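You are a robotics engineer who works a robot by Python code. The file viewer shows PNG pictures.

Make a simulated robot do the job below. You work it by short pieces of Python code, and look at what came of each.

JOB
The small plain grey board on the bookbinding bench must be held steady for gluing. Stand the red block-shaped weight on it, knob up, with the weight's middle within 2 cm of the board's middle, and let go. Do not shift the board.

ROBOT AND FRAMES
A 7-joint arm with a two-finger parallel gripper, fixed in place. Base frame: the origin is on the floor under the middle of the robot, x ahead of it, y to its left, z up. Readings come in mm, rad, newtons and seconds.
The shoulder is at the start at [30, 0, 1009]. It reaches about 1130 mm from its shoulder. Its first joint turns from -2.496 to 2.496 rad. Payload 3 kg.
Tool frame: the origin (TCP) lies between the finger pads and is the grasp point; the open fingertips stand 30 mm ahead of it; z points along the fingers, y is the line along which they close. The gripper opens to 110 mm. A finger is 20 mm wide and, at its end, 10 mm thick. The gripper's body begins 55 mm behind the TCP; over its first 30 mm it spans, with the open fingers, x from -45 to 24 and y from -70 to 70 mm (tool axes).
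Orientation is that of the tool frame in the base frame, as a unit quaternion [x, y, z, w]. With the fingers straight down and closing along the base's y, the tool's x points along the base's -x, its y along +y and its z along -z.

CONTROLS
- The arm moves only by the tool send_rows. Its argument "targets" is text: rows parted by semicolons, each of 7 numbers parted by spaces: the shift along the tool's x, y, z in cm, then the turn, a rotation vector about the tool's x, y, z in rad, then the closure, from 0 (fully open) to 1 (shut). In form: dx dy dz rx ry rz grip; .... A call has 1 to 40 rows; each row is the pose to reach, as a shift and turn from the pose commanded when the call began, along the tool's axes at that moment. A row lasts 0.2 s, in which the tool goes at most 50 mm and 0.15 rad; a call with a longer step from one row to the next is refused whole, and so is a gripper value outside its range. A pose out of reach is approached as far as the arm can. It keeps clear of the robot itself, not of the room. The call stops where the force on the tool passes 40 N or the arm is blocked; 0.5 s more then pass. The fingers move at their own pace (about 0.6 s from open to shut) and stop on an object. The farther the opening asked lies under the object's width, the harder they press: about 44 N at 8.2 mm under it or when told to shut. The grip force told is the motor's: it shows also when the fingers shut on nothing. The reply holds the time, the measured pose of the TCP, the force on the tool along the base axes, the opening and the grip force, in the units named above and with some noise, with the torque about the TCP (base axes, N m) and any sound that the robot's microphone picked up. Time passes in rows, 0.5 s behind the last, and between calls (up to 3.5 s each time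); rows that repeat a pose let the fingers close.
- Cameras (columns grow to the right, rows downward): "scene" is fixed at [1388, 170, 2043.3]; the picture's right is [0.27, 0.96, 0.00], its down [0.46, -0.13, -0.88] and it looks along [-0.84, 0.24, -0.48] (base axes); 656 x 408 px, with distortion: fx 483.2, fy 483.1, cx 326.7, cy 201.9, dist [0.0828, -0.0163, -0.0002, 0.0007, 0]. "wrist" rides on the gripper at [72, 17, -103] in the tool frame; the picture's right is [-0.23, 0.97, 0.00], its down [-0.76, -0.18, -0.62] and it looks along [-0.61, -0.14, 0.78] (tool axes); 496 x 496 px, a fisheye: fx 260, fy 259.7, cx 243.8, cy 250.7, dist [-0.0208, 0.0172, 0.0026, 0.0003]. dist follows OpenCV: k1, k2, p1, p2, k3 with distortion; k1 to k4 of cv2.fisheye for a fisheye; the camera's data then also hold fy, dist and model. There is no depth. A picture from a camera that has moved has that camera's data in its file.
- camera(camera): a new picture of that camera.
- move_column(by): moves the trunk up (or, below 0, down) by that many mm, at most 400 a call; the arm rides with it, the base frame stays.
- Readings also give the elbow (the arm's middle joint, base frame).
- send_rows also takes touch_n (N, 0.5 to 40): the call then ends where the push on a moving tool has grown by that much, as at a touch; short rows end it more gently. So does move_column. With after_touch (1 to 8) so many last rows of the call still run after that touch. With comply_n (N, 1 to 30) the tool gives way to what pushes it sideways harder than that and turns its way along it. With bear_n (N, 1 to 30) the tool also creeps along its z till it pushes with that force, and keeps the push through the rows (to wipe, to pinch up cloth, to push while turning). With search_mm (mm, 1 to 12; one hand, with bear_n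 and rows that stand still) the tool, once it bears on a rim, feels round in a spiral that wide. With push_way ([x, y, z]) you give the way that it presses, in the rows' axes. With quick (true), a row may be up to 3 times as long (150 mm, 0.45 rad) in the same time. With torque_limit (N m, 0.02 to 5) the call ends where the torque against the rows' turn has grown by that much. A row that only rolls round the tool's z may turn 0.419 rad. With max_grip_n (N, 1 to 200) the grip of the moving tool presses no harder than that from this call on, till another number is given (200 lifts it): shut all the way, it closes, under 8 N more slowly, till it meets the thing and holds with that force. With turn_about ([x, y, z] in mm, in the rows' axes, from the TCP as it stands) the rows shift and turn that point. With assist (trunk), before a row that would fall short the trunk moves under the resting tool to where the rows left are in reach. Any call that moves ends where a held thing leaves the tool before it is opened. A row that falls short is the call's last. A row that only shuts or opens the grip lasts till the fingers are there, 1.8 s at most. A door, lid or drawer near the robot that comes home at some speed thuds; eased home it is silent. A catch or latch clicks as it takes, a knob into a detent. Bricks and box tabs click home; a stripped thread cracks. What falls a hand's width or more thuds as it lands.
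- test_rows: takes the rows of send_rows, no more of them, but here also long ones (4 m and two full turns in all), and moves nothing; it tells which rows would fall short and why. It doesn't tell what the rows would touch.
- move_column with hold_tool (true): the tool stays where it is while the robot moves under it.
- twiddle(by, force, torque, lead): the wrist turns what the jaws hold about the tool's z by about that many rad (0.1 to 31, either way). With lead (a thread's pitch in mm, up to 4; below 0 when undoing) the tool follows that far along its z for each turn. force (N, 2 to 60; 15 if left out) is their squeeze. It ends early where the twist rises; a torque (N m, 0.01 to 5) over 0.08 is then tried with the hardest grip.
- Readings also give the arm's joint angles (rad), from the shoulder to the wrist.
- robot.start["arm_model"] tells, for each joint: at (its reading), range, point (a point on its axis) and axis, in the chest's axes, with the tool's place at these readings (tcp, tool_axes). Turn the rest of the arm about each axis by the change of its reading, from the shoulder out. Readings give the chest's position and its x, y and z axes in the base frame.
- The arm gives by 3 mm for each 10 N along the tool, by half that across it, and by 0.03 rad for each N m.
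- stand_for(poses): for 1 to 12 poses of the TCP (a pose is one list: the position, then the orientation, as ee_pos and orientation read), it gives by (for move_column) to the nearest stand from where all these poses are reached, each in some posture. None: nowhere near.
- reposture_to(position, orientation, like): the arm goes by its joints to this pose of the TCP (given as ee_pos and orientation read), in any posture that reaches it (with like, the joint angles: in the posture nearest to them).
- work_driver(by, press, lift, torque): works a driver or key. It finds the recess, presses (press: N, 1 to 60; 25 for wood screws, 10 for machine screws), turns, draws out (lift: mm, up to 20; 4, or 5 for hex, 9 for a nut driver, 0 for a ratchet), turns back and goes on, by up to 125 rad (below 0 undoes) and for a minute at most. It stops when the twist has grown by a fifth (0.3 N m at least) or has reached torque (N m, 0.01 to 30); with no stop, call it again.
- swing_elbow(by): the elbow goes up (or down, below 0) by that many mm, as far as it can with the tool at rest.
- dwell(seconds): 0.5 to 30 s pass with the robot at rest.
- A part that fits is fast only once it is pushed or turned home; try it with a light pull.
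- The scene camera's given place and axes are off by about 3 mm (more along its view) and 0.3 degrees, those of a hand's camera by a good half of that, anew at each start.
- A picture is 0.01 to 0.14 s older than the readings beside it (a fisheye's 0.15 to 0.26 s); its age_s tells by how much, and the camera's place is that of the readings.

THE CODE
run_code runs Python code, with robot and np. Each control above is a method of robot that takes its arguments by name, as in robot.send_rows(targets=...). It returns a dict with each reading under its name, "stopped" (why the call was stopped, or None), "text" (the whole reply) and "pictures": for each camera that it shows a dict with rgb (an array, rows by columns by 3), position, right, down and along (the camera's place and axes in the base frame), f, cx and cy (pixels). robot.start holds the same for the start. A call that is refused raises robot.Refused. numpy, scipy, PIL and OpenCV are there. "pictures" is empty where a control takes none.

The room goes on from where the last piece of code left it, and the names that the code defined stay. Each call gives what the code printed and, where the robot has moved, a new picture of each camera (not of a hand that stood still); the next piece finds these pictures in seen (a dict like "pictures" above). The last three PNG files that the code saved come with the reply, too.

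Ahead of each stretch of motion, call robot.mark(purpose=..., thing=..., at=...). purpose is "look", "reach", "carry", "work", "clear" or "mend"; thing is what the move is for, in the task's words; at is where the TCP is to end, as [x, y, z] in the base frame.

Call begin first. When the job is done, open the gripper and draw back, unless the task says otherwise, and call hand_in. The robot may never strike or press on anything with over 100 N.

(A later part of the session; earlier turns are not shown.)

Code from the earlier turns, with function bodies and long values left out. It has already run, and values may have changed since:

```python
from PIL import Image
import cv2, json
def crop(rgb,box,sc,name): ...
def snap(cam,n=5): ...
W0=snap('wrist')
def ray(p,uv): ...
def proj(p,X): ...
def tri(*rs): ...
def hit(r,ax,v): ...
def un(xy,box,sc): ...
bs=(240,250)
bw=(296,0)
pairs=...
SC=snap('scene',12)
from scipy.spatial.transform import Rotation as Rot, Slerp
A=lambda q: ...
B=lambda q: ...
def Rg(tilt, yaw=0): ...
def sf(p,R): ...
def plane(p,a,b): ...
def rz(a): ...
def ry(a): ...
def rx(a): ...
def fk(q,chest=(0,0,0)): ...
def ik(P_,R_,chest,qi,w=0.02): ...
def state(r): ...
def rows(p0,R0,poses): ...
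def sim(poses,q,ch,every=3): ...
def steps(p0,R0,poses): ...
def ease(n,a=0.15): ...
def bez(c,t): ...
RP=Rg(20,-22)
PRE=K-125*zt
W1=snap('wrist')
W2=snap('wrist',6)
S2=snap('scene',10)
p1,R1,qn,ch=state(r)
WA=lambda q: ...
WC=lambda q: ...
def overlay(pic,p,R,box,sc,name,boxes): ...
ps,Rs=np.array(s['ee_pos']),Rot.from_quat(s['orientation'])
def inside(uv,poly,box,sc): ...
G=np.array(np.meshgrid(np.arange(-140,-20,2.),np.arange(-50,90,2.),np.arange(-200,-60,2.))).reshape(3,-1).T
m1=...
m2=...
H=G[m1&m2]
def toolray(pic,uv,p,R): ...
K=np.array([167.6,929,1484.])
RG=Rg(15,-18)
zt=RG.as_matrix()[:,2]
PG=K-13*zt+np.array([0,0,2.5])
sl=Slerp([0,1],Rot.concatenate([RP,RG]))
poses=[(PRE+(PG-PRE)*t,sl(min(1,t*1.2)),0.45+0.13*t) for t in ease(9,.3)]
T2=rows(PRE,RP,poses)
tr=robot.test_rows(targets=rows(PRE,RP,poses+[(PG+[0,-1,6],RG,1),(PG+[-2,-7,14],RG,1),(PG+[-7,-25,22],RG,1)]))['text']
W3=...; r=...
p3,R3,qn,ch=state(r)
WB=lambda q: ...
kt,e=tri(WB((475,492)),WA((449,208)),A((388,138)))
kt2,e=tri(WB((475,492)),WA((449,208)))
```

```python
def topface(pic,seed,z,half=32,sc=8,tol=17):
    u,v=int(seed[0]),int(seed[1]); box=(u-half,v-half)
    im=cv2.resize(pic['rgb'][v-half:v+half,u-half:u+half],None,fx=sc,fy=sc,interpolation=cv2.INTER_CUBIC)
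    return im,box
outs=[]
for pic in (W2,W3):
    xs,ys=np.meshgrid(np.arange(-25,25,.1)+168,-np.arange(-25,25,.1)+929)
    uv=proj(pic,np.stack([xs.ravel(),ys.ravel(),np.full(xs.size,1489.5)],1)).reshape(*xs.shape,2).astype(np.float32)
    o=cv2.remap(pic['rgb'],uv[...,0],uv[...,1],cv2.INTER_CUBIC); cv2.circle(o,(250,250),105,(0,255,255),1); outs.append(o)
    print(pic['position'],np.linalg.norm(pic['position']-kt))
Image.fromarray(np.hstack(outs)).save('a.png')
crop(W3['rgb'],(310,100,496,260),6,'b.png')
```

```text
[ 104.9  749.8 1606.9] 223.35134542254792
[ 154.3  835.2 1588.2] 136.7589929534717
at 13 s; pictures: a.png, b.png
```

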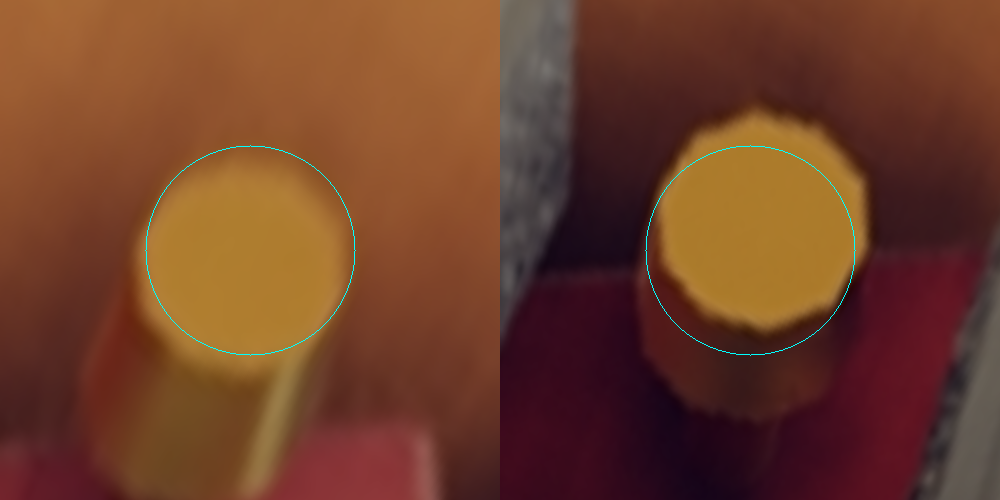

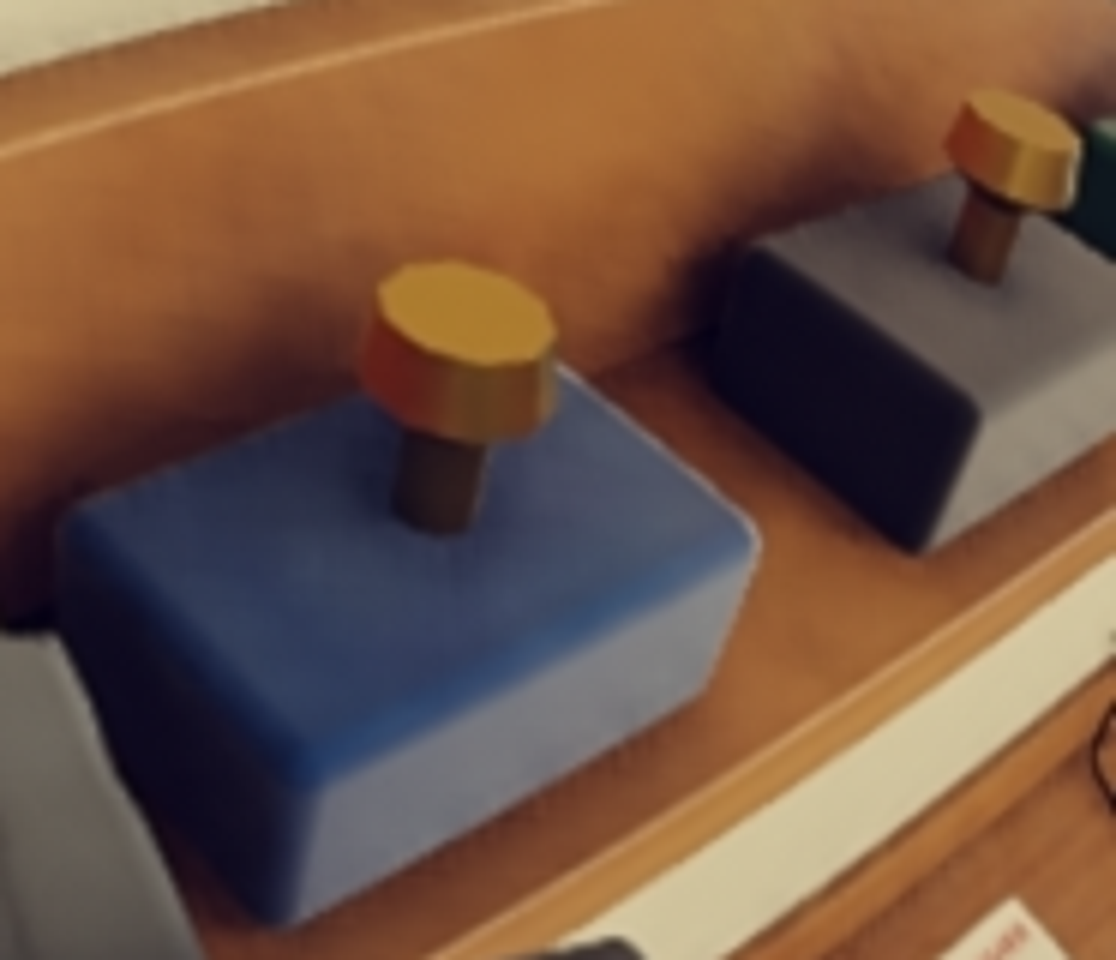

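```python
PG2=PG+np.array([0.5,1.0,-4.0])
robot.mark(purpose='reach',thing='red block-shaped weight',at=[float(v) for v in PG2])
r=robot.send_rows(targets=rows(PG,RG,[(PG2,RG,0.68),(PG2,RG,1.0)])); print(r['text'])
W4=snap('wrist'); crop(W4['rgb'],(150,120,350,320),5,'a.png')
crop(W1['rgb'],(290,0,430,120),8,'b.png')
```

```text
clock: 13.3
ee_pos: [165.0, 918.0, 1487.5]
orientation: [0.641, 0.465, 0.494, -0.358]
wrist_force: [-0.9, -0.7, 2.1]
wrist_torque: [-0.05, -0.04, -0.05]
grip_width: 25.0
grip_force: 43.9
joint angles: [-1.447, 0.387, -0.028, 0.007, -0.367, 0.229, -2.77]
elbow: [69.8, 474.2, 1479.6]
joints allow a turn about the tool's z of: [5.934, -0.175]
trunk travel left (down, up): [-489.0, 1.0]
chest position: [-1.1, -0.8, 1195.1]
chest axes: [[1.0, 0.0, 0.0], [0.0, 1.0, 0.0001], [0.0, -0.0001, 1.0]]
at 13 s; pictures: scene, wrist, a.png, b.png
```

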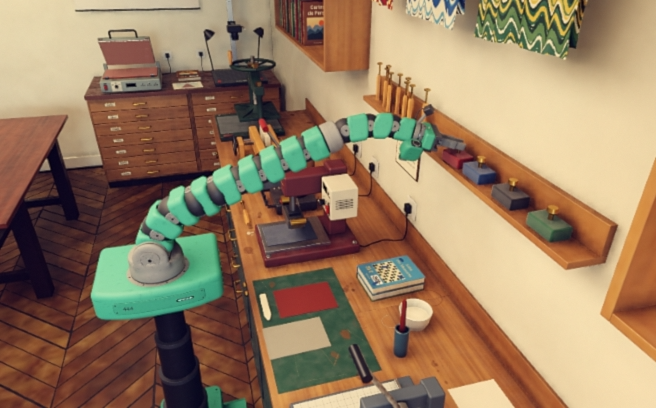

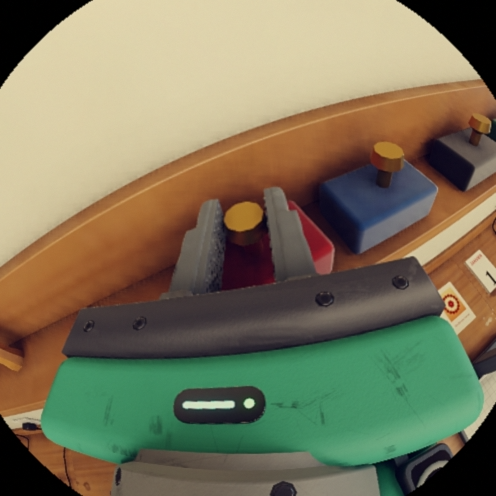

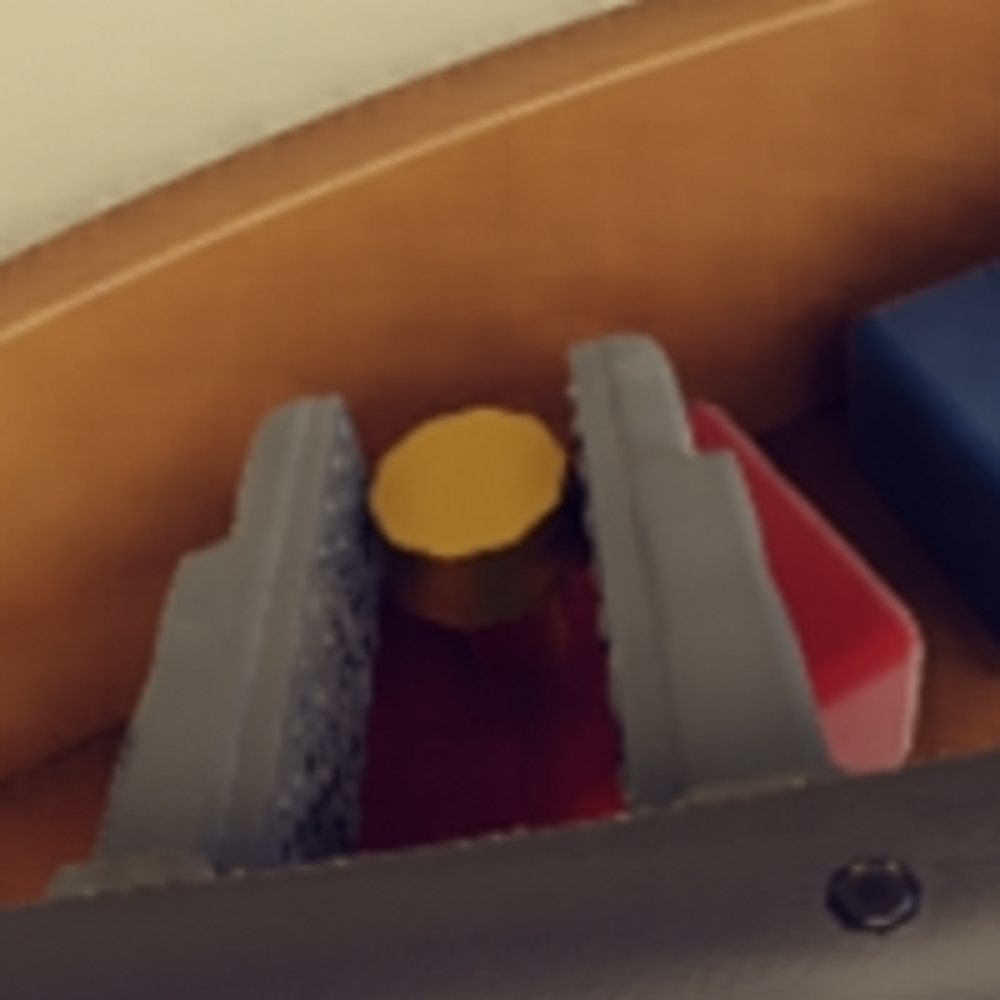

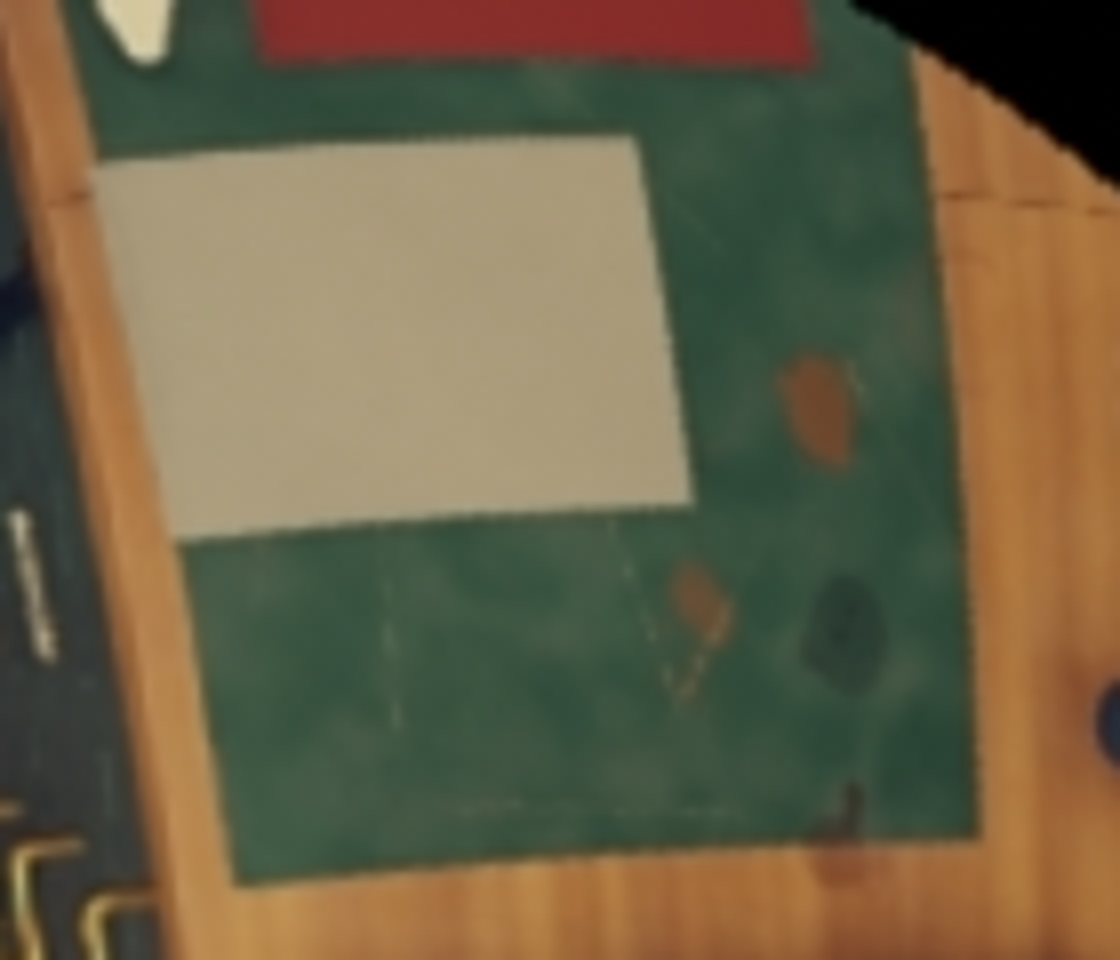

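```python
p4,R4,qn,ch=state(r)
c1={'b1':(93,166),'b2':(636,135),'b3':(695,505),'b4':(175,542)}
BC=[]
for k,c in c1.items():
    a,b=pairs[k]; X,e=tri(ray(SC,un(a,bs,6)),ray(W0,un(b,bw,6)),ray(W1,un(c,(290,0),8))); BC.append(X); print(k,X,e)
BC=np.array(BC); BM=BC.mean(0); print(BM)
C5=lambda q: ray(SC,un(q,(280,80),5))
col=hit(C5((325,757)),2,930); print('column',col)
bb=hit(C5((210,485)),0,col[0]+20); print('box back',bb,[hit(C5(q),2,bb[2]) for q in((255,560),(390,540))])
YP=-105; RPL=Rg(15.5,YP)
koff=R4.inv().apply(np.array([168.5,931,1480])-p4); print('knob in tool',koff)
PL=np.r_[BM[:2]-RPL.apply(koff)[:2],BM[2]+60]; print(PL)
L1=PG2+[-2,-7,16]; HOV=PL+[0,0,35]
def carry(n=34):
    out=[]
    for t in ease(n,.2):
        p=bez([L1,L1+[-15,-170,35],[185,560,1400],HOV+[0,15,150],HOV],t)
        u=np.clip((t-.03)/.87,0,1); u=u+.5*(u*u*(3-2*u)-u)
        out.append((p,Rg(15+.5*t,-18+(YP+18)*u),1.0))
    return out
cp=carry(); print(steps(L1,RG,cp))
q=qn
for i,(p,R,g) in enumerate(cp):
    q,e,er=ik(p,R,ch,q,w=.01); pts=fk(q,ch)[2]
    if i%2==1: print(i,p.round(),q,round(e,1),pts[pts[:,0].argmin()].round())
lift=[(PG2+[0,-.3,3],RG,1),(PG2+[-.3,-1.5,8],RG,1),(PG2+[-1,-4,13],RG,1),(L1,RG,1)]
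print(robot.test_rows(targets=rows(PG2,RG,lift+cp+[(PL-[0,0,8],RPL,1)]))['text'])
```

```text
b1 [151.373 295.747 891.621] [1.6, 0.7, 1.0]
b2 [147.737 491.791 892.343] [0.5, 1.0, 1.2]
b3 [286.427 494.325 889.908] [0.7, 0.6, 1.1]
b4 [289.174 298.791 886.619] [1.0, 0.8, 0.6]
[218.678 395.164 890.123]
column [-294.926  723.536  930.   ]
box back [-274.926  616.712 1213.661] [array([-142.085,  615.338, 1213.661]), array([-145.872,  722.499, 1213.661])]
knob in tool [-3.822 -0.716 14.912]
[205.599 397.927 950.123]
(np.float64(33.201103035726604), 0.08009256784394979)
1 [ 162.  904. 1503.] [-1.428  0.353 -0.039  0.051 -0.388  0.207 -2.72 ] 0.0 [  29.   -1. 1112.]
3 [ 160.  882. 1506.] [-1.39   0.307 -0.067  0.118 -0.466  0.17  -2.582] 0.0 [  29.   -1. 1112.]
5 [ 159.  844. 1506.] [-1.297  0.254 -0.145  0.186 -0.593  0.148 -2.304] 0.0 [  29.   -1. 1112.]
7 [ 160.  795. 1497.] [-1.189  0.197 -0.258  0.247 -0.646  0.141 -2.008] 0.0 [  16.  288. 1570.]
9 [ 163.  745. 1478.] [-1.143  0.15  -0.354  0.298 -0.631  0.146 -1.786] 0.0 [ -24.  258. 1573.]
11 [ 167.  696. 1451.] [-1.158  0.117 -0.432  0.341 -0.586  0.164 -1.616] 0.0 [ -63.  237. 1563.]
13 [ 172.  648. 1415.] [-1.21   0.102 -0.495  0.377 -0.523  0.194 -1.479] 0.0 [ -95.  295. 1542.]
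15 [ 178.  602. 1372.] [-1.277  0.104 -0.546  0.407 -0.45   0.231 -1.359] 0.0 [-119.  289. 1513.]
17 [ 183.  559. 1324.] [-1.336  0.121 -0.584  0.429 -0.371  0.27  -1.245] 0.0 [-136.  291. 1482.]
19 [ 189.  520. 1271.] [-1.374  0.15  -0.612  0.442 -0.291  0.308 -1.13 ] 0.0 [-146.  299. 1448.]
21 [ 194.  484. 1215.] [-1.383  0.187 -0.628  0.447 -0.223  0.342 -1.01 ] 0.0 [-147.  312. 1413.]
23 [ 199.  454. 1158.] [-1.369  0.231 -0.628  0.443 -0.192  0.371 -0.873] 0.0 [-141.  331. 1379.]
25 [ 202.  429. 1102.] [-1.325  0.277 -0.628  0.43  -0.18   0.396 -0.737] 0.0 [-127.  352. 1344.]
27 [ 204.  411. 1049.] [-1.263  0.323 -0.628  0.41  -0.2    0.419 -0.607] 0.0 [-109.  370. 1310.]
29 [ 205.  402. 1012.] [-1.239  0.356 -0.628  0.404 -0.246  0.419 -0.51 ] 0.0 [-100.  377. 1283.]
31 [206. 399. 992.] [-1.215  0.376 -0.628  0.396 -0.282  0.424 -0.456] 0.0 [ -93.  382. 1269.]
33 [206. 398. 985.] [-1.205  0.383 -0.628  0.393 -0.295  0.427 -0.439] 0.0 [ -91.  383. 1264.]
every row is in reach
at 13 s; pictures: scene, wrist
```

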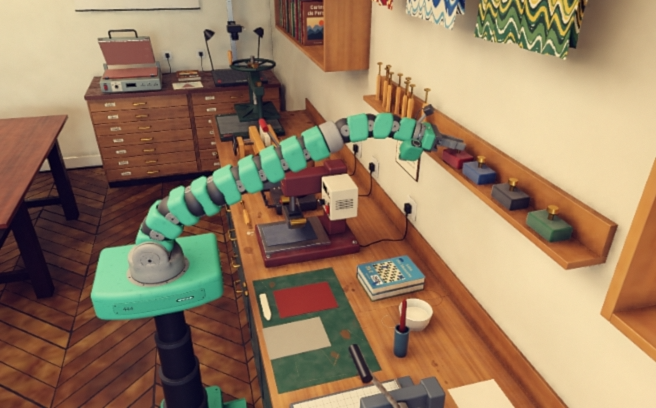

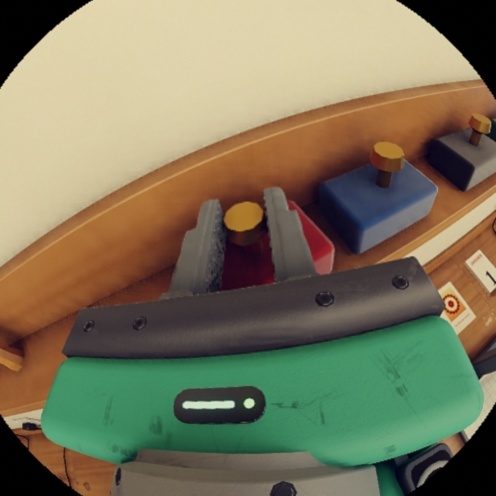

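```python
robot.mark(purpose='carry',thing='red block-shaped weight',at=[float(v) for v in L1])
r=robot.send_rows(targets=rows(PG2,RG,lift)); print(r['text'])
W5=snap('wrist'); S5=snap('scene'); crop(W5['rgb'],(150,120,350,320),5,'a.png'); crop(S5['rgb'],(390,100,510,200),9,'b.png')
```

```text
clock: 15.3
ee_pos: [162.3, 911.6, 1502.4]
orientation: [0.643, 0.467, 0.491, -0.356]
wrist_force: [-0.6, 0.7, -11.4]
wrist_torque: [-0.15, 0.06, -0.02]
grip_width: 25.0
grip_force: 44.0
joint angles: [-1.435, 0.379, -0.037, 0.009, -0.354, 0.237, -2.775]
elbow: [70.9, 468.3, 1492.5]
joints allow a turn about the tool's z of: [5.934, -0.175]
trunk travel left (down, up): [-489.0, 1.0]
chest position: [0.1, 0.8, 1193.6]
chest axes: [[1.0, 0.0, -0.0003], [0.0, 1.0, -0.0008], [0.0003, 0.0008, 1.0]]
at 15 s; pictures: scene, wrist, a.png, b.png
```

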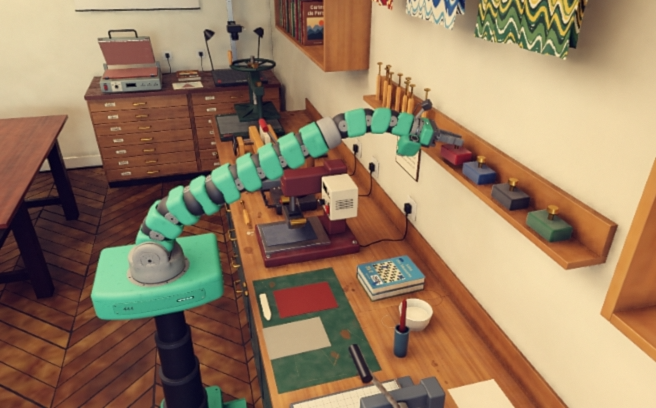

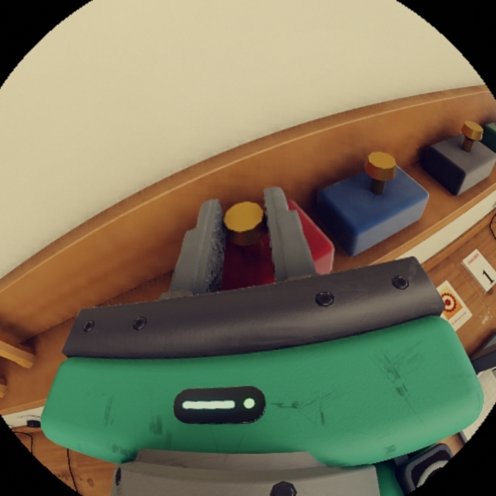

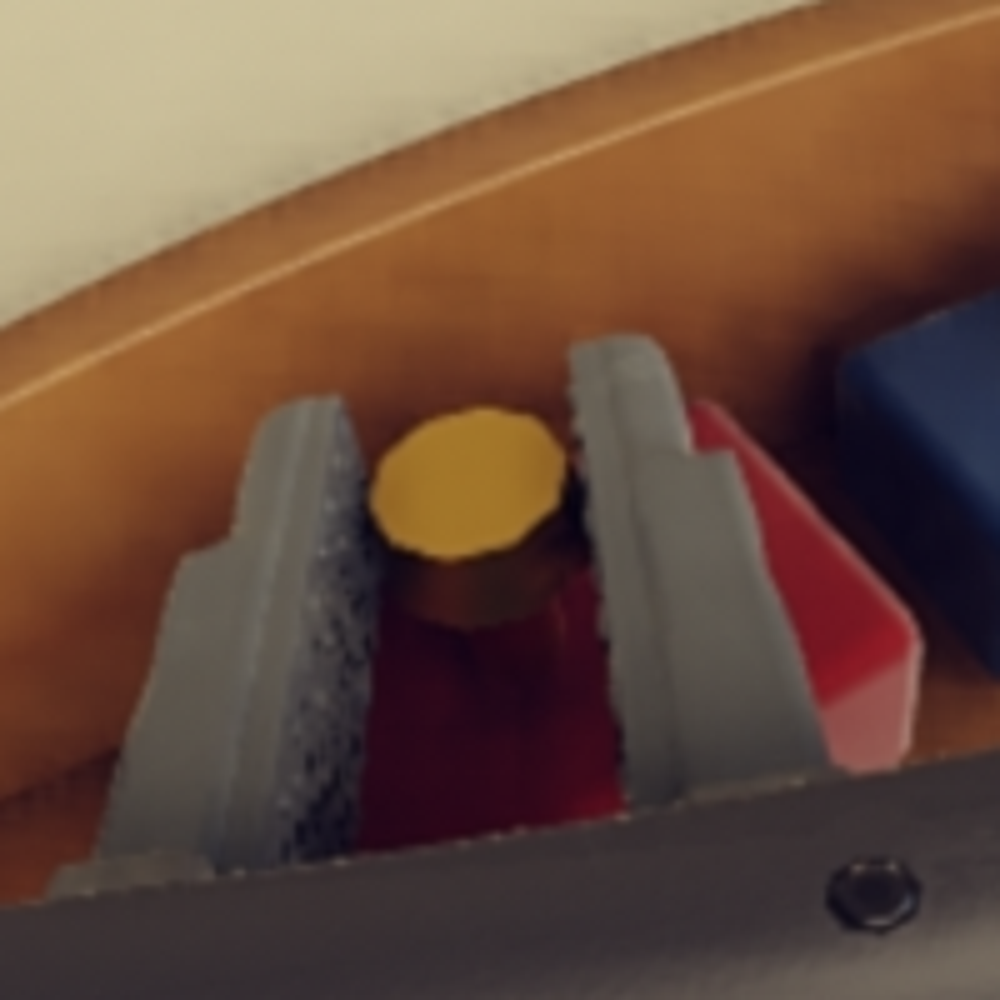

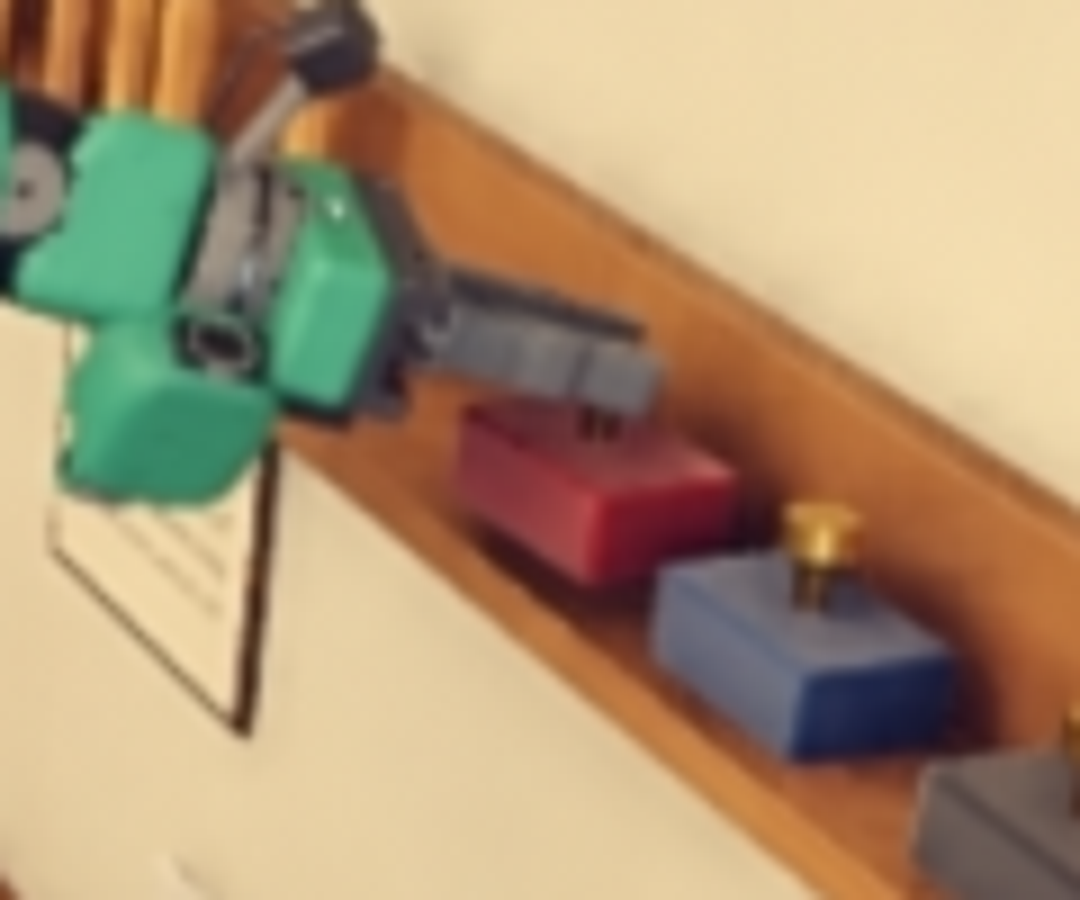

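```python
YP=-110; RPL=Rg(15,YP)
PL=np.r_[BM[:2]-RPL.apply(koff)[:2],BM[2]+60]; HOV=PL+[0,0,30]
def carry(n=38):
    out=[]
    for t in ease(n,.2):
        p=bez([L1,L1+[-15,-170,35],[185,560,1400],HOV+[0,15,150],HOV],t)
        u=np.clip((t-.03)/.87,0,1); u=u+.5*(u*u*(3-2*u)-u)
        out.append((p,Rg(15,-18+(YP+18)*u),1.0))
    return out
cp=carry(); print(steps(L1,RG,cp),HOV)
tr=robot.test_rows(targets=rows(L1,RG,cp+[(PL-[0,0,10],RPL,1),(PL+[-20,5,120],RPL,1)]))['text']; print(tr)
if 'every row is in reach' in tr:
    robot.mark(purpose='carry',thing='red block-shaped weight',at=[float(v) for v in HOV])
    r=robot.send_rows(targets=rows(L1,RG,cp)); print(r['text'])
    W6=snap('wrist'); S6=snap('scene',8); crop(W6['rgb'],(0,0,496,400),2,'a.png'); crop(S6['rgb'],(230,240,370,380),7,'b.png')
```

```text
(np.float64(29.908284197813735), 0.07576621903916744) [205.827 399.079 980.123]
every row is in reach
clock: 23.2
ee_pos: [205.9, 398.7, 982.1]
orientation: [0.782, -0.138, 0.599, 0.105]
wrist_force: [-0.2, 0.7, -10.7]
wrist_torque: [0.0, 0.16, 0.01]
grip_width: 25.0
grip_force: 44.2
joint angles: [-1.279, 0.4, -0.506, 0.393, -0.408, 0.449, -0.379]
elbow: [-74.7, 412.3, 1267.1]
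joints allow a turn about the tool's z of: [3.316, -2.793]
trunk travel left (down, up): [-489.0, 1.0]
chest position: [0.1, 0.4, 1193.8]
chest axes: [[1.0, 0.0, -0.0002], [0.0, 1.0, -0.0004], [0.0002, 0.0004, 1.0]]
at 23 s; pictures: scene, wrist, a.png, b.png
```

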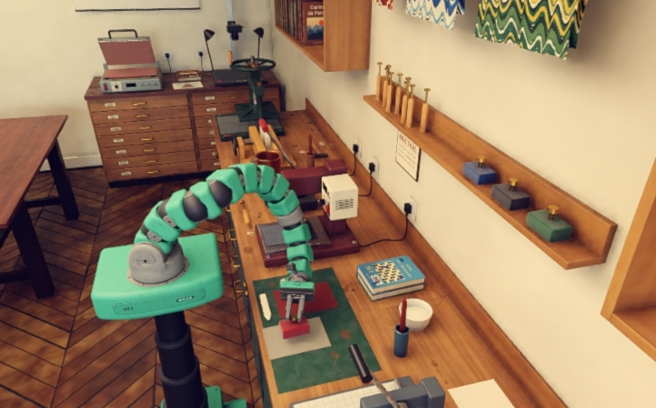

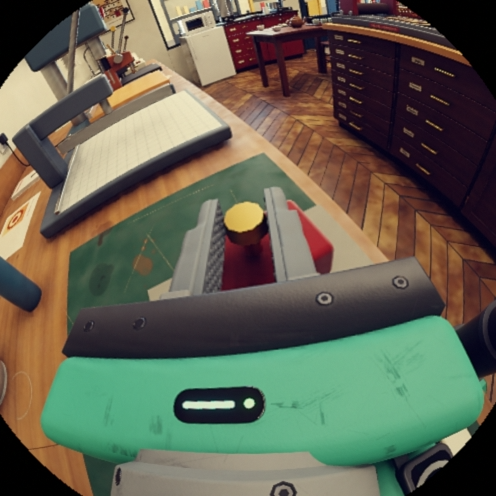

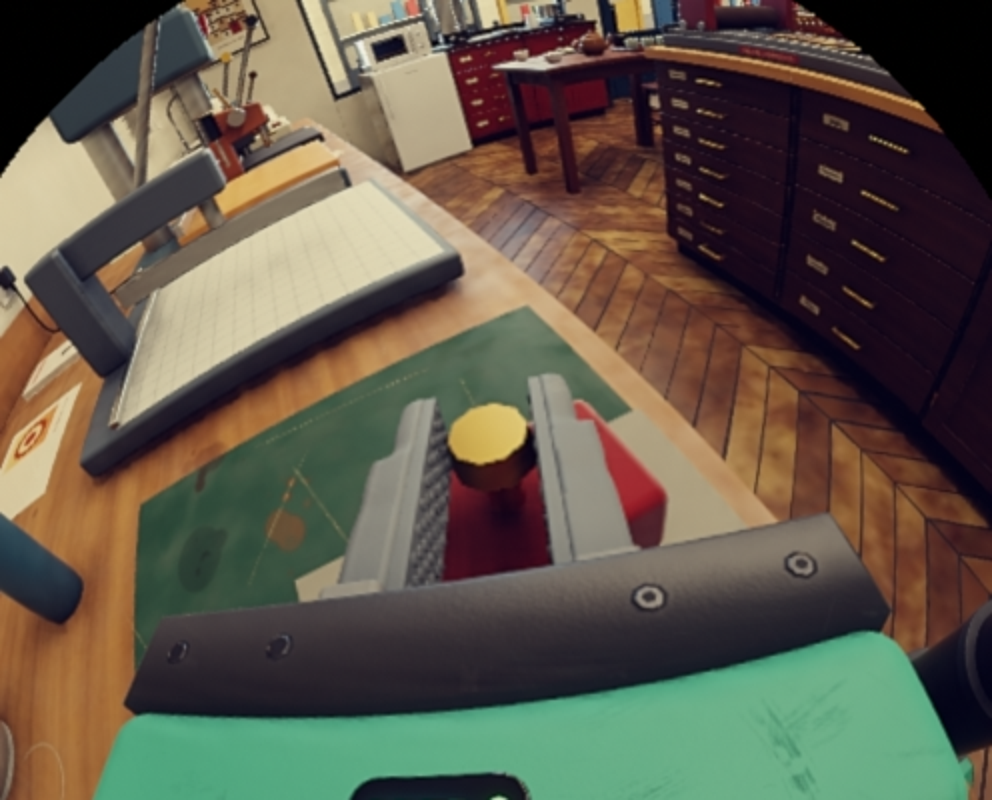

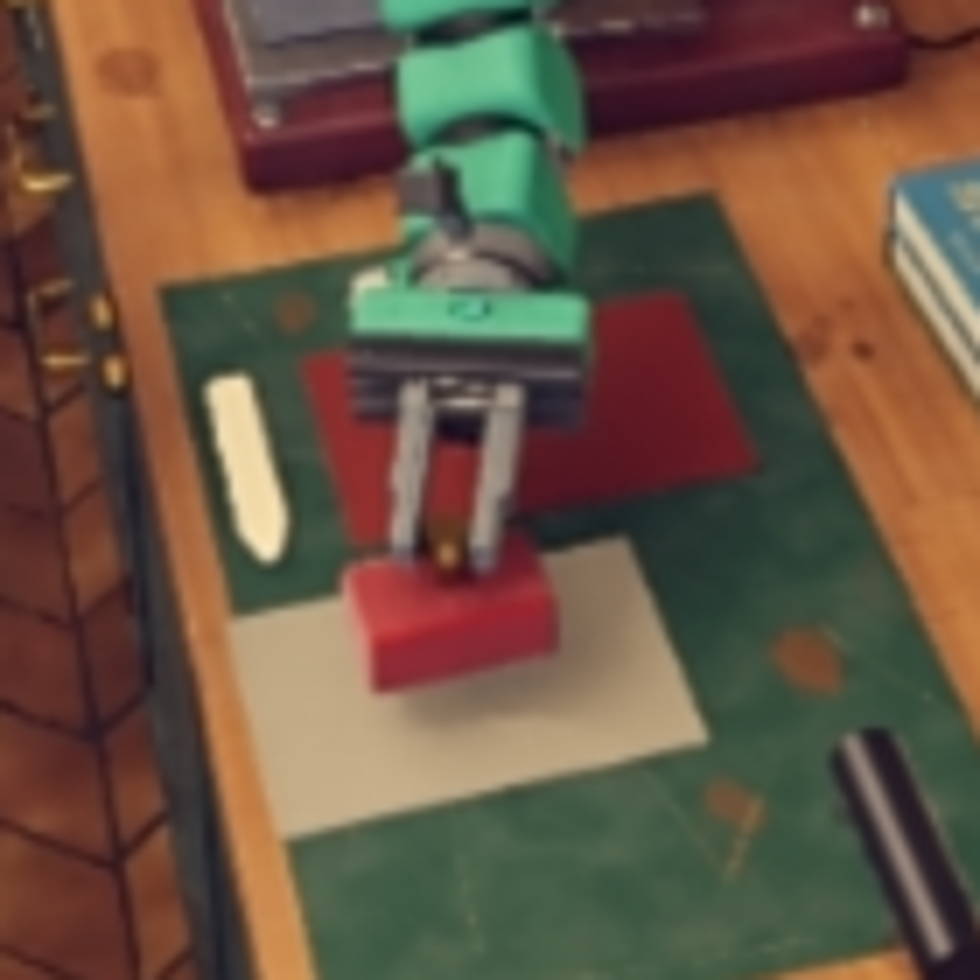

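```python
p6,R6,qn,ch=state(r)
for k,c in {'b3':(294,579),'b4':(633,410),'m1':(527,305),'m2':(139,503)}.items():
    a,b=pairs[k]; print(k,*tri(ray(W0,un(b,bw,6)),ray(W6,un(c,(0,0),2))),*tri(ray(SC,un(a,bs,6)),ray(W0,un(b,bw,6)),ray(W6,un(c,(0,0),2))))
print('knob',p6+R6.apply(koff),'base mid',p6+R6.apply(R4.inv().apply(np.array([168.5,931,1427])-p4)))
D=lambda q: ray(S6,un(q,(230,240),7))
print('front bottom corners',hit(D((372,694)),0,218.7+26),hit(D((559,652)),0,218.7+26))
```

```text
b3 [287.043 498.636 882.258] [0.1, 0.1] [285.007 495.702 886.727] [1.6, 2.1, 1.7]
b4 [289.814 301.658 880.119] [0.3, 0.3] [288.423 300.502 882.935] [2.9, 1.1, 2.5]
m1 [419.121 301.387 879.034] [0.3, 0.3] [417.111 300.162 881.673] [2.8, 1.2, 2.5]
m2 [418.524 618.166 882.407] [0.2, 0.2] [417.01  616.226 884.315] [0.7, 1.1, 1.0]
knob [218.743 394.805 974.524] base mid [218.485 394.987 921.525]
front bottom corners [244.7   346.021 917.459] [244.7   433.551 919.735]
at 23 s; pictures: none, as the robot has not moved
```

```python
dz=list(np.cumsum([4,5,5,5,4,3,2]+[1.4]*14)); print(dz[-1])
poses=[(HOV+np.array([0,2*min(1,d/20),-d]),RPL,1.0) for d in dz]
robot.mark(purpose='carry',thing='red block-shaped weight',at=[206,401,944])
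r=robot.send_rows(targets=rows(HOV,RPL,poses),touch_n=6); print(r['text'])
W7=snap('wrist'); S7=snap('scene',8); crop(W7['rgb'],(150,120,350,320),5,'a.png'); crop(S7['rgb'],(230,240,370,380),7,'b.png')
```

```text
47.59999999999998
clock: 26.2
ee_pos: [205.6, 400.0, 949.8]
orientation: [0.781, -0.136, 0.6, 0.106]
wrist_force: [-0.6, -0.5, -8.0]
wrist_torque: [0.11, 0.13, -0.02]
grip_width: 25.0
grip_force: 44.0
joint angles: [-1.22, 0.435, -0.517, 0.365, -0.459, 0.473, -0.33]
elbow: [-62.1, 418.8, 1240.1]
joints allow a turn about the tool's z of: [3.316, -2.793]
trunk travel left (down, up): [-489.0, 1.0]
chest position: [-0.7, 0.3, 1194.0]
chest axes: [[1.0, 0.0, -0.0002], [0.0, 1.0, -0.0003], [0.0002, 0.0003, 1.0]]
stopped in row 12: the force on the tool changed by as much as was asked; the commanded pose now lies on the row's line, as far along as the tool got
at 26 s; pictures: scene, wrist, a.png, b.png
```

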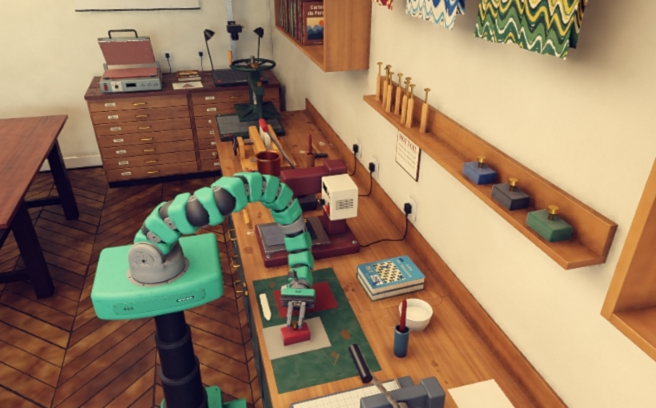

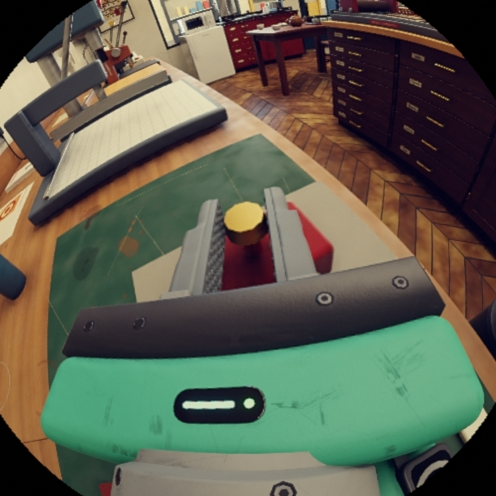

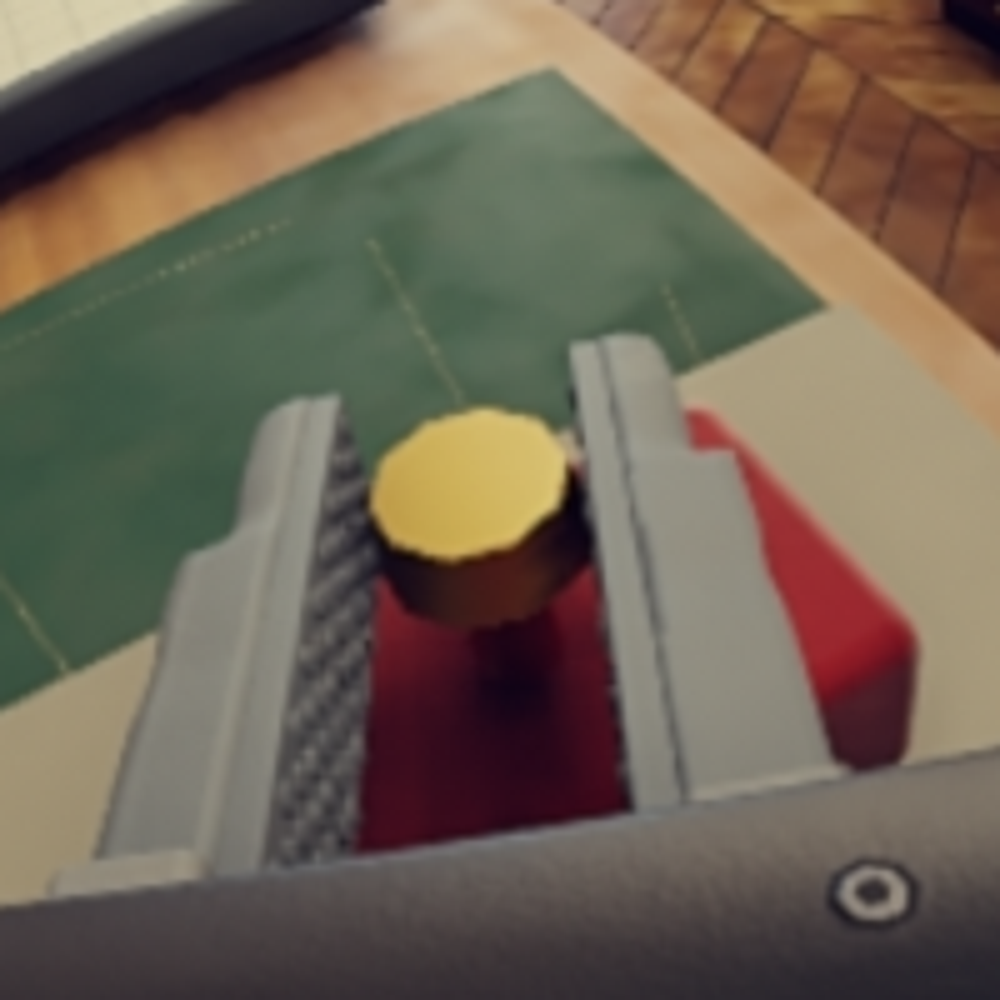

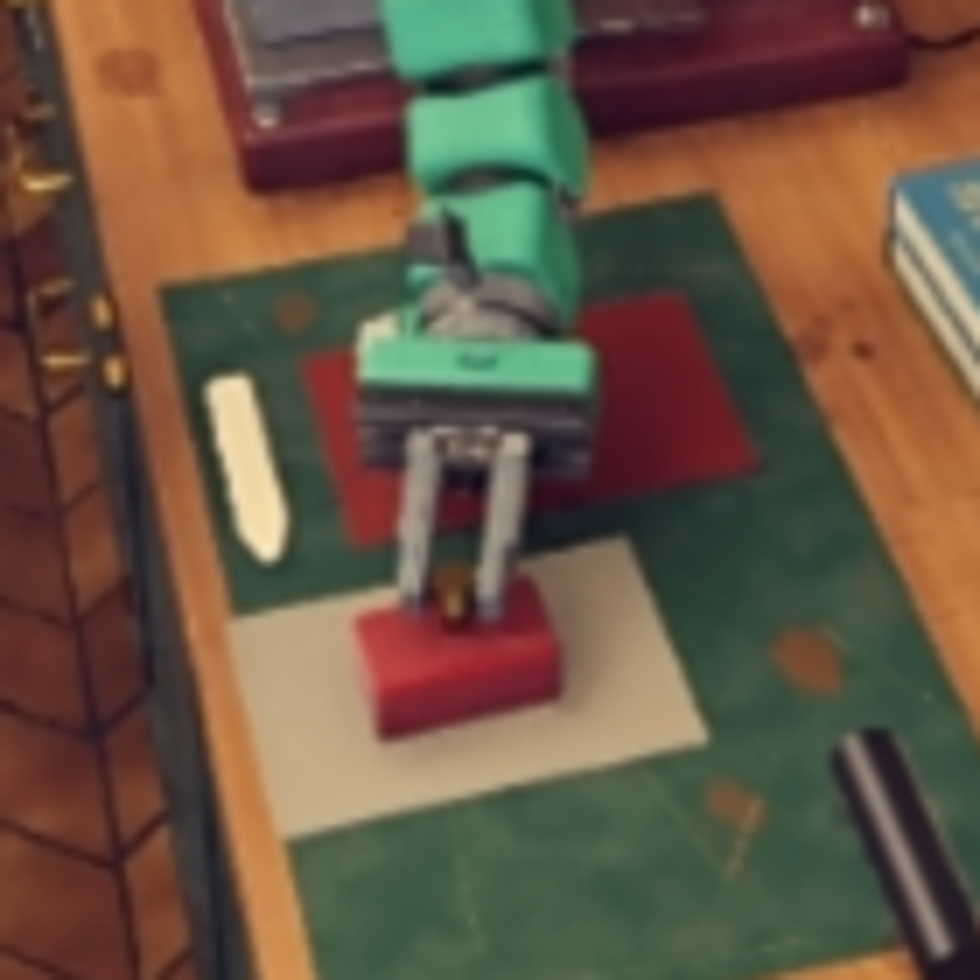

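```python
p7,R7,qn,ch=state(r)
PD=p7-[0,0,1.5]
robot.mark(purpose='carry',thing='red block-shaped weight',at=[float(v) for v in PD])
r=robot.send_rows(targets=rows(p7,RPL,[(p7-[0,0,.8],RPL,1),(PD,RPL,1)])); print(r['text'])
if r['wrist_force'][2]>-5.5:
    back=-RPL.as_matrix()[:,2]
    END=PD+back*45+[0,0,130]
    poses=[(PD,RPL,0.5)]+[(bez([PD,PD+back*25+[0,0,45],END],t),RPL,0.5*(1-min(1,t*1.5))) for t in ease(9,.35)]
    T=rows(PD,RPL,poses); tr=robot.test_rows(targets=T)['text']; print(tr)
    if 'every row is in reach' in tr:
        robot.mark(purpose='clear',thing='red block-shaped weight',at=[float(v) for v in END])
        r=robot.send_rows(targets=T); print(r['text'])
W8=snap('wrist'); S8=snap('scene',10); crop(S8['rgb'],(250,300,345,375),11,'a.png')
d=np.abs(S8['rgb'].astype(float)-SC['rgb']).max(2); Image.fromarray(np.clip(d*4,0,255).astype(np.uint8)).resize((1312,816)).save('b.png')
```

```text
clock: 26.8
ee_pos: [205.7, 400.2, 949.6]
orientation: [0.78, -0.137, 0.601, 0.107]
wrist_force: [-1.6, 0.1, -1.5]
wrist_torque: [0.09, 0.06, -0.03]
grip_width: 25.0
grip_force: 43.8
joint angles: [-1.218, 0.435, -0.517, 0.365, -0.461, 0.473, -0.328]
elbow: [-59.2, 419.0, 1241.1]
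joints allow a turn about the tool's z of: [3.316, -2.793]
trunk travel left (down, up): [-489.0, 1.0]
chest position: [-0.9, 0.1, 1194.1]
chest axes: [[1.0, 0.0, 0.0], [0.0, 1.0, -0.0001], [0.0, 0.0001, 1.0]]
every row is in reach
clock: 31.2
ee_pos: [164.1, 417.6, 1090.1]
orientation: [0.78, -0.137, 0.601, 0.105]
wrist_force: [-0.2, -0.5, 0.9]
wrist_torque: [-0.01, 0.0, 0.01]
grip_width: 110.0
grip_force: 0.1
joint angles: [-1.429, 0.314, -0.48, 0.405, -0.297, 0.476, -0.599]
elbow: [-122.7, 384.7, 1351.7]
joints allow a turn about the tool's z of: [3.665, -2.618]
trunk travel left (down, up): [-489.0, 1.0]
chest position: [-0.9, 0.2, 1194.1]
chest axes: [[1.0, 0.0, 0.0], [0.0, 1.0, -0.0002], [0.0, 0.0002, 1.0]]
at 31 s; pictures: scene, wrist, a.png, b.png
```

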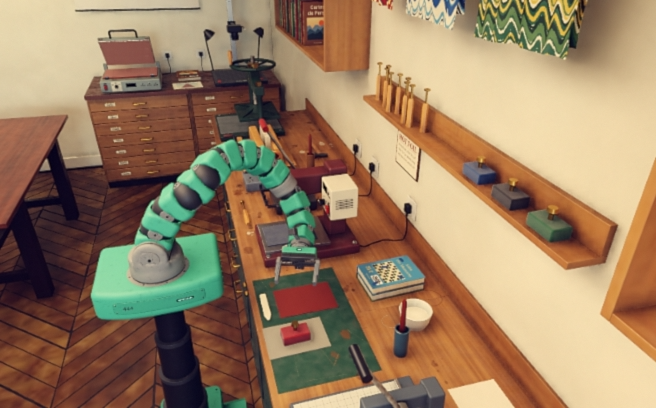

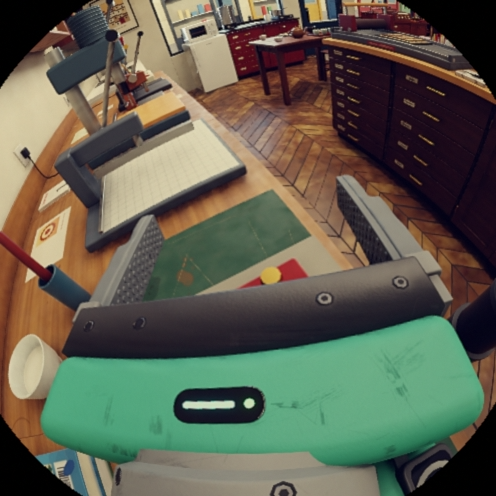

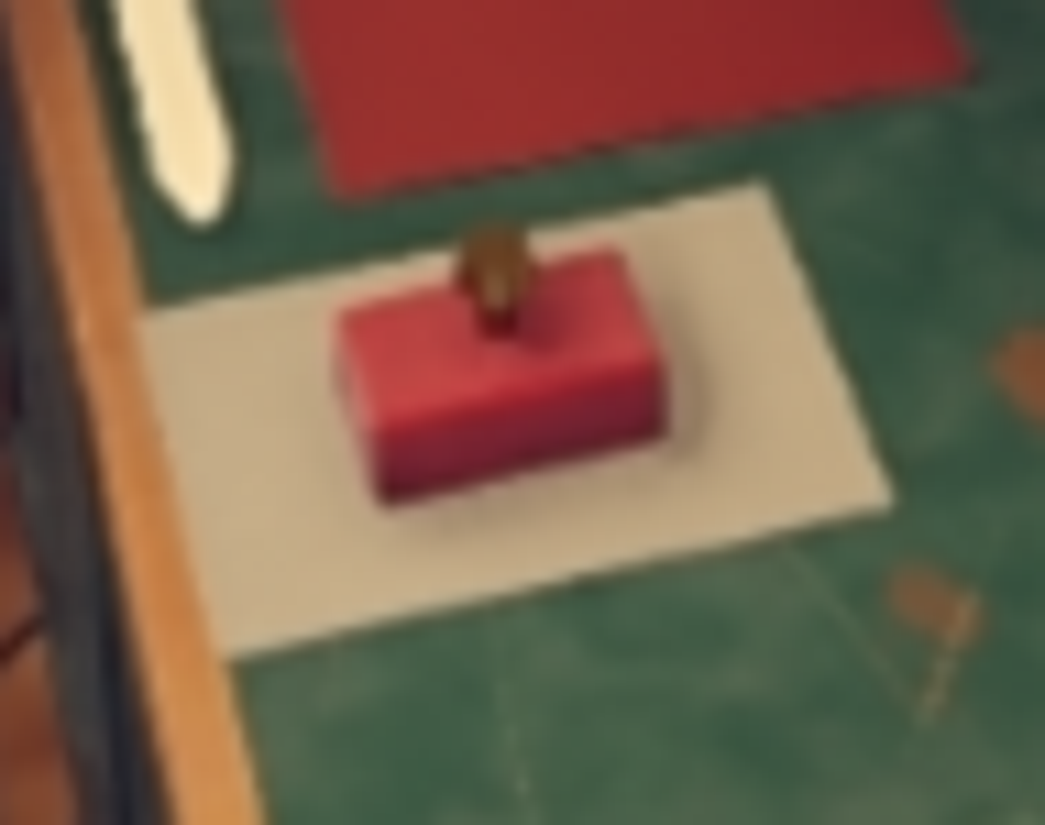

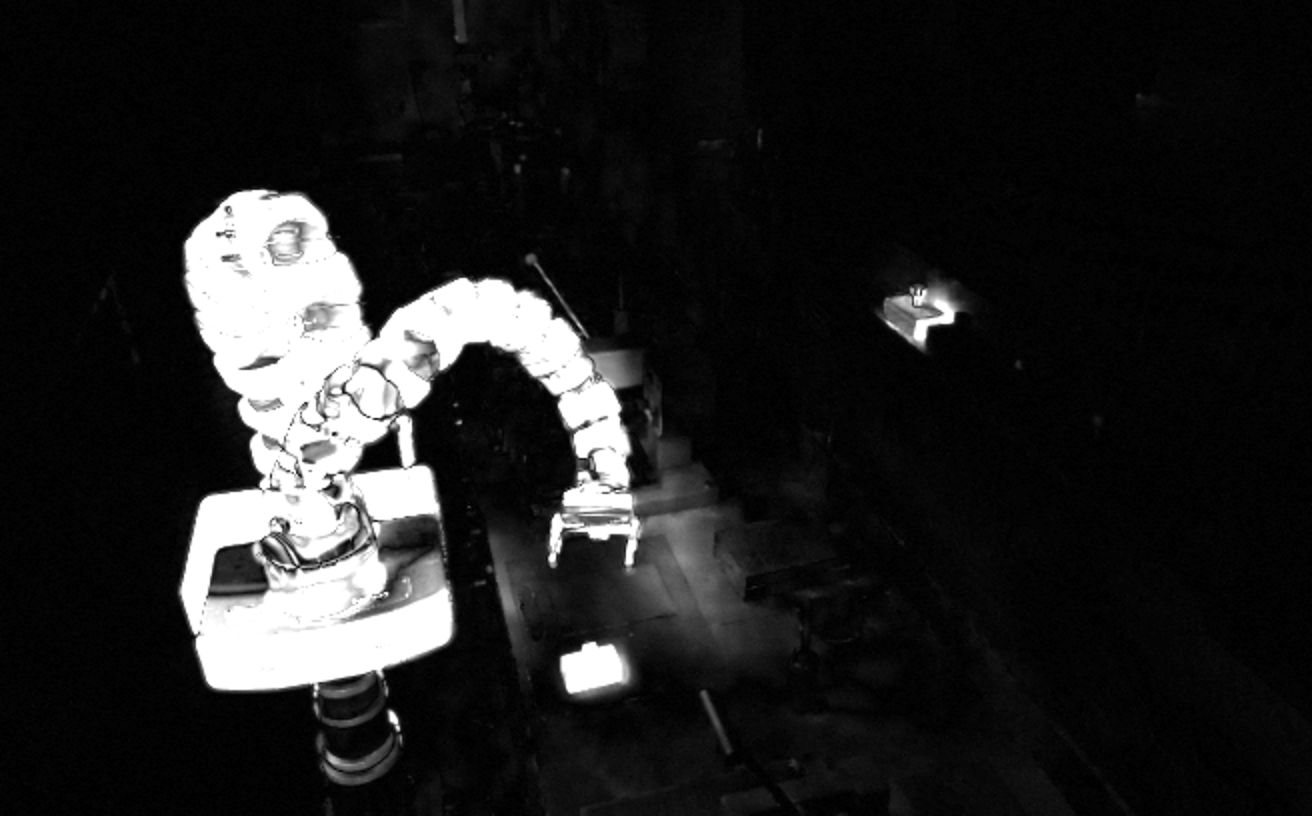

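```python
E=lambda q: ray(S8,un(q,(250,300),11))
bc=np.array([hit(E(q),2,888) for q in[(141,320),(765,180),(895,505),(229,663)]]); 
b0=np.array([hit(ray(SC,un(pairs[k][0],bs,6)),2,888) for k in('b1','b2','b3','b4')])
wc=np.array([hit(E(q),2,919) for q in[(335,310),(620,245),(667,352),(370,420)]])
print('board now',bc.mean(0),'before',b0.mean(0),'weight',wc.mean(0))
print('knob',*tri(E((495,248)),ray(W8,(270.5,275))))
Image.fromarray(np.vstack([np.hstack([p['rgb'][105:235,235:375] for p in(SC,S8)]),np.hstack([p['rgb'][310:400,250:390] for p in(SC,S8)])])).resize((1120,880),Image.BICUBIC).save('a.png')
```

```text
board now [217.92  394.311 888.   ] before [216.902 394.716 888.   ] weight [217.505 391.61  919.   ]
knob [220.299 393.303 953.112] [2.4, 2.4]
at 31 s; pictures: a.png
```

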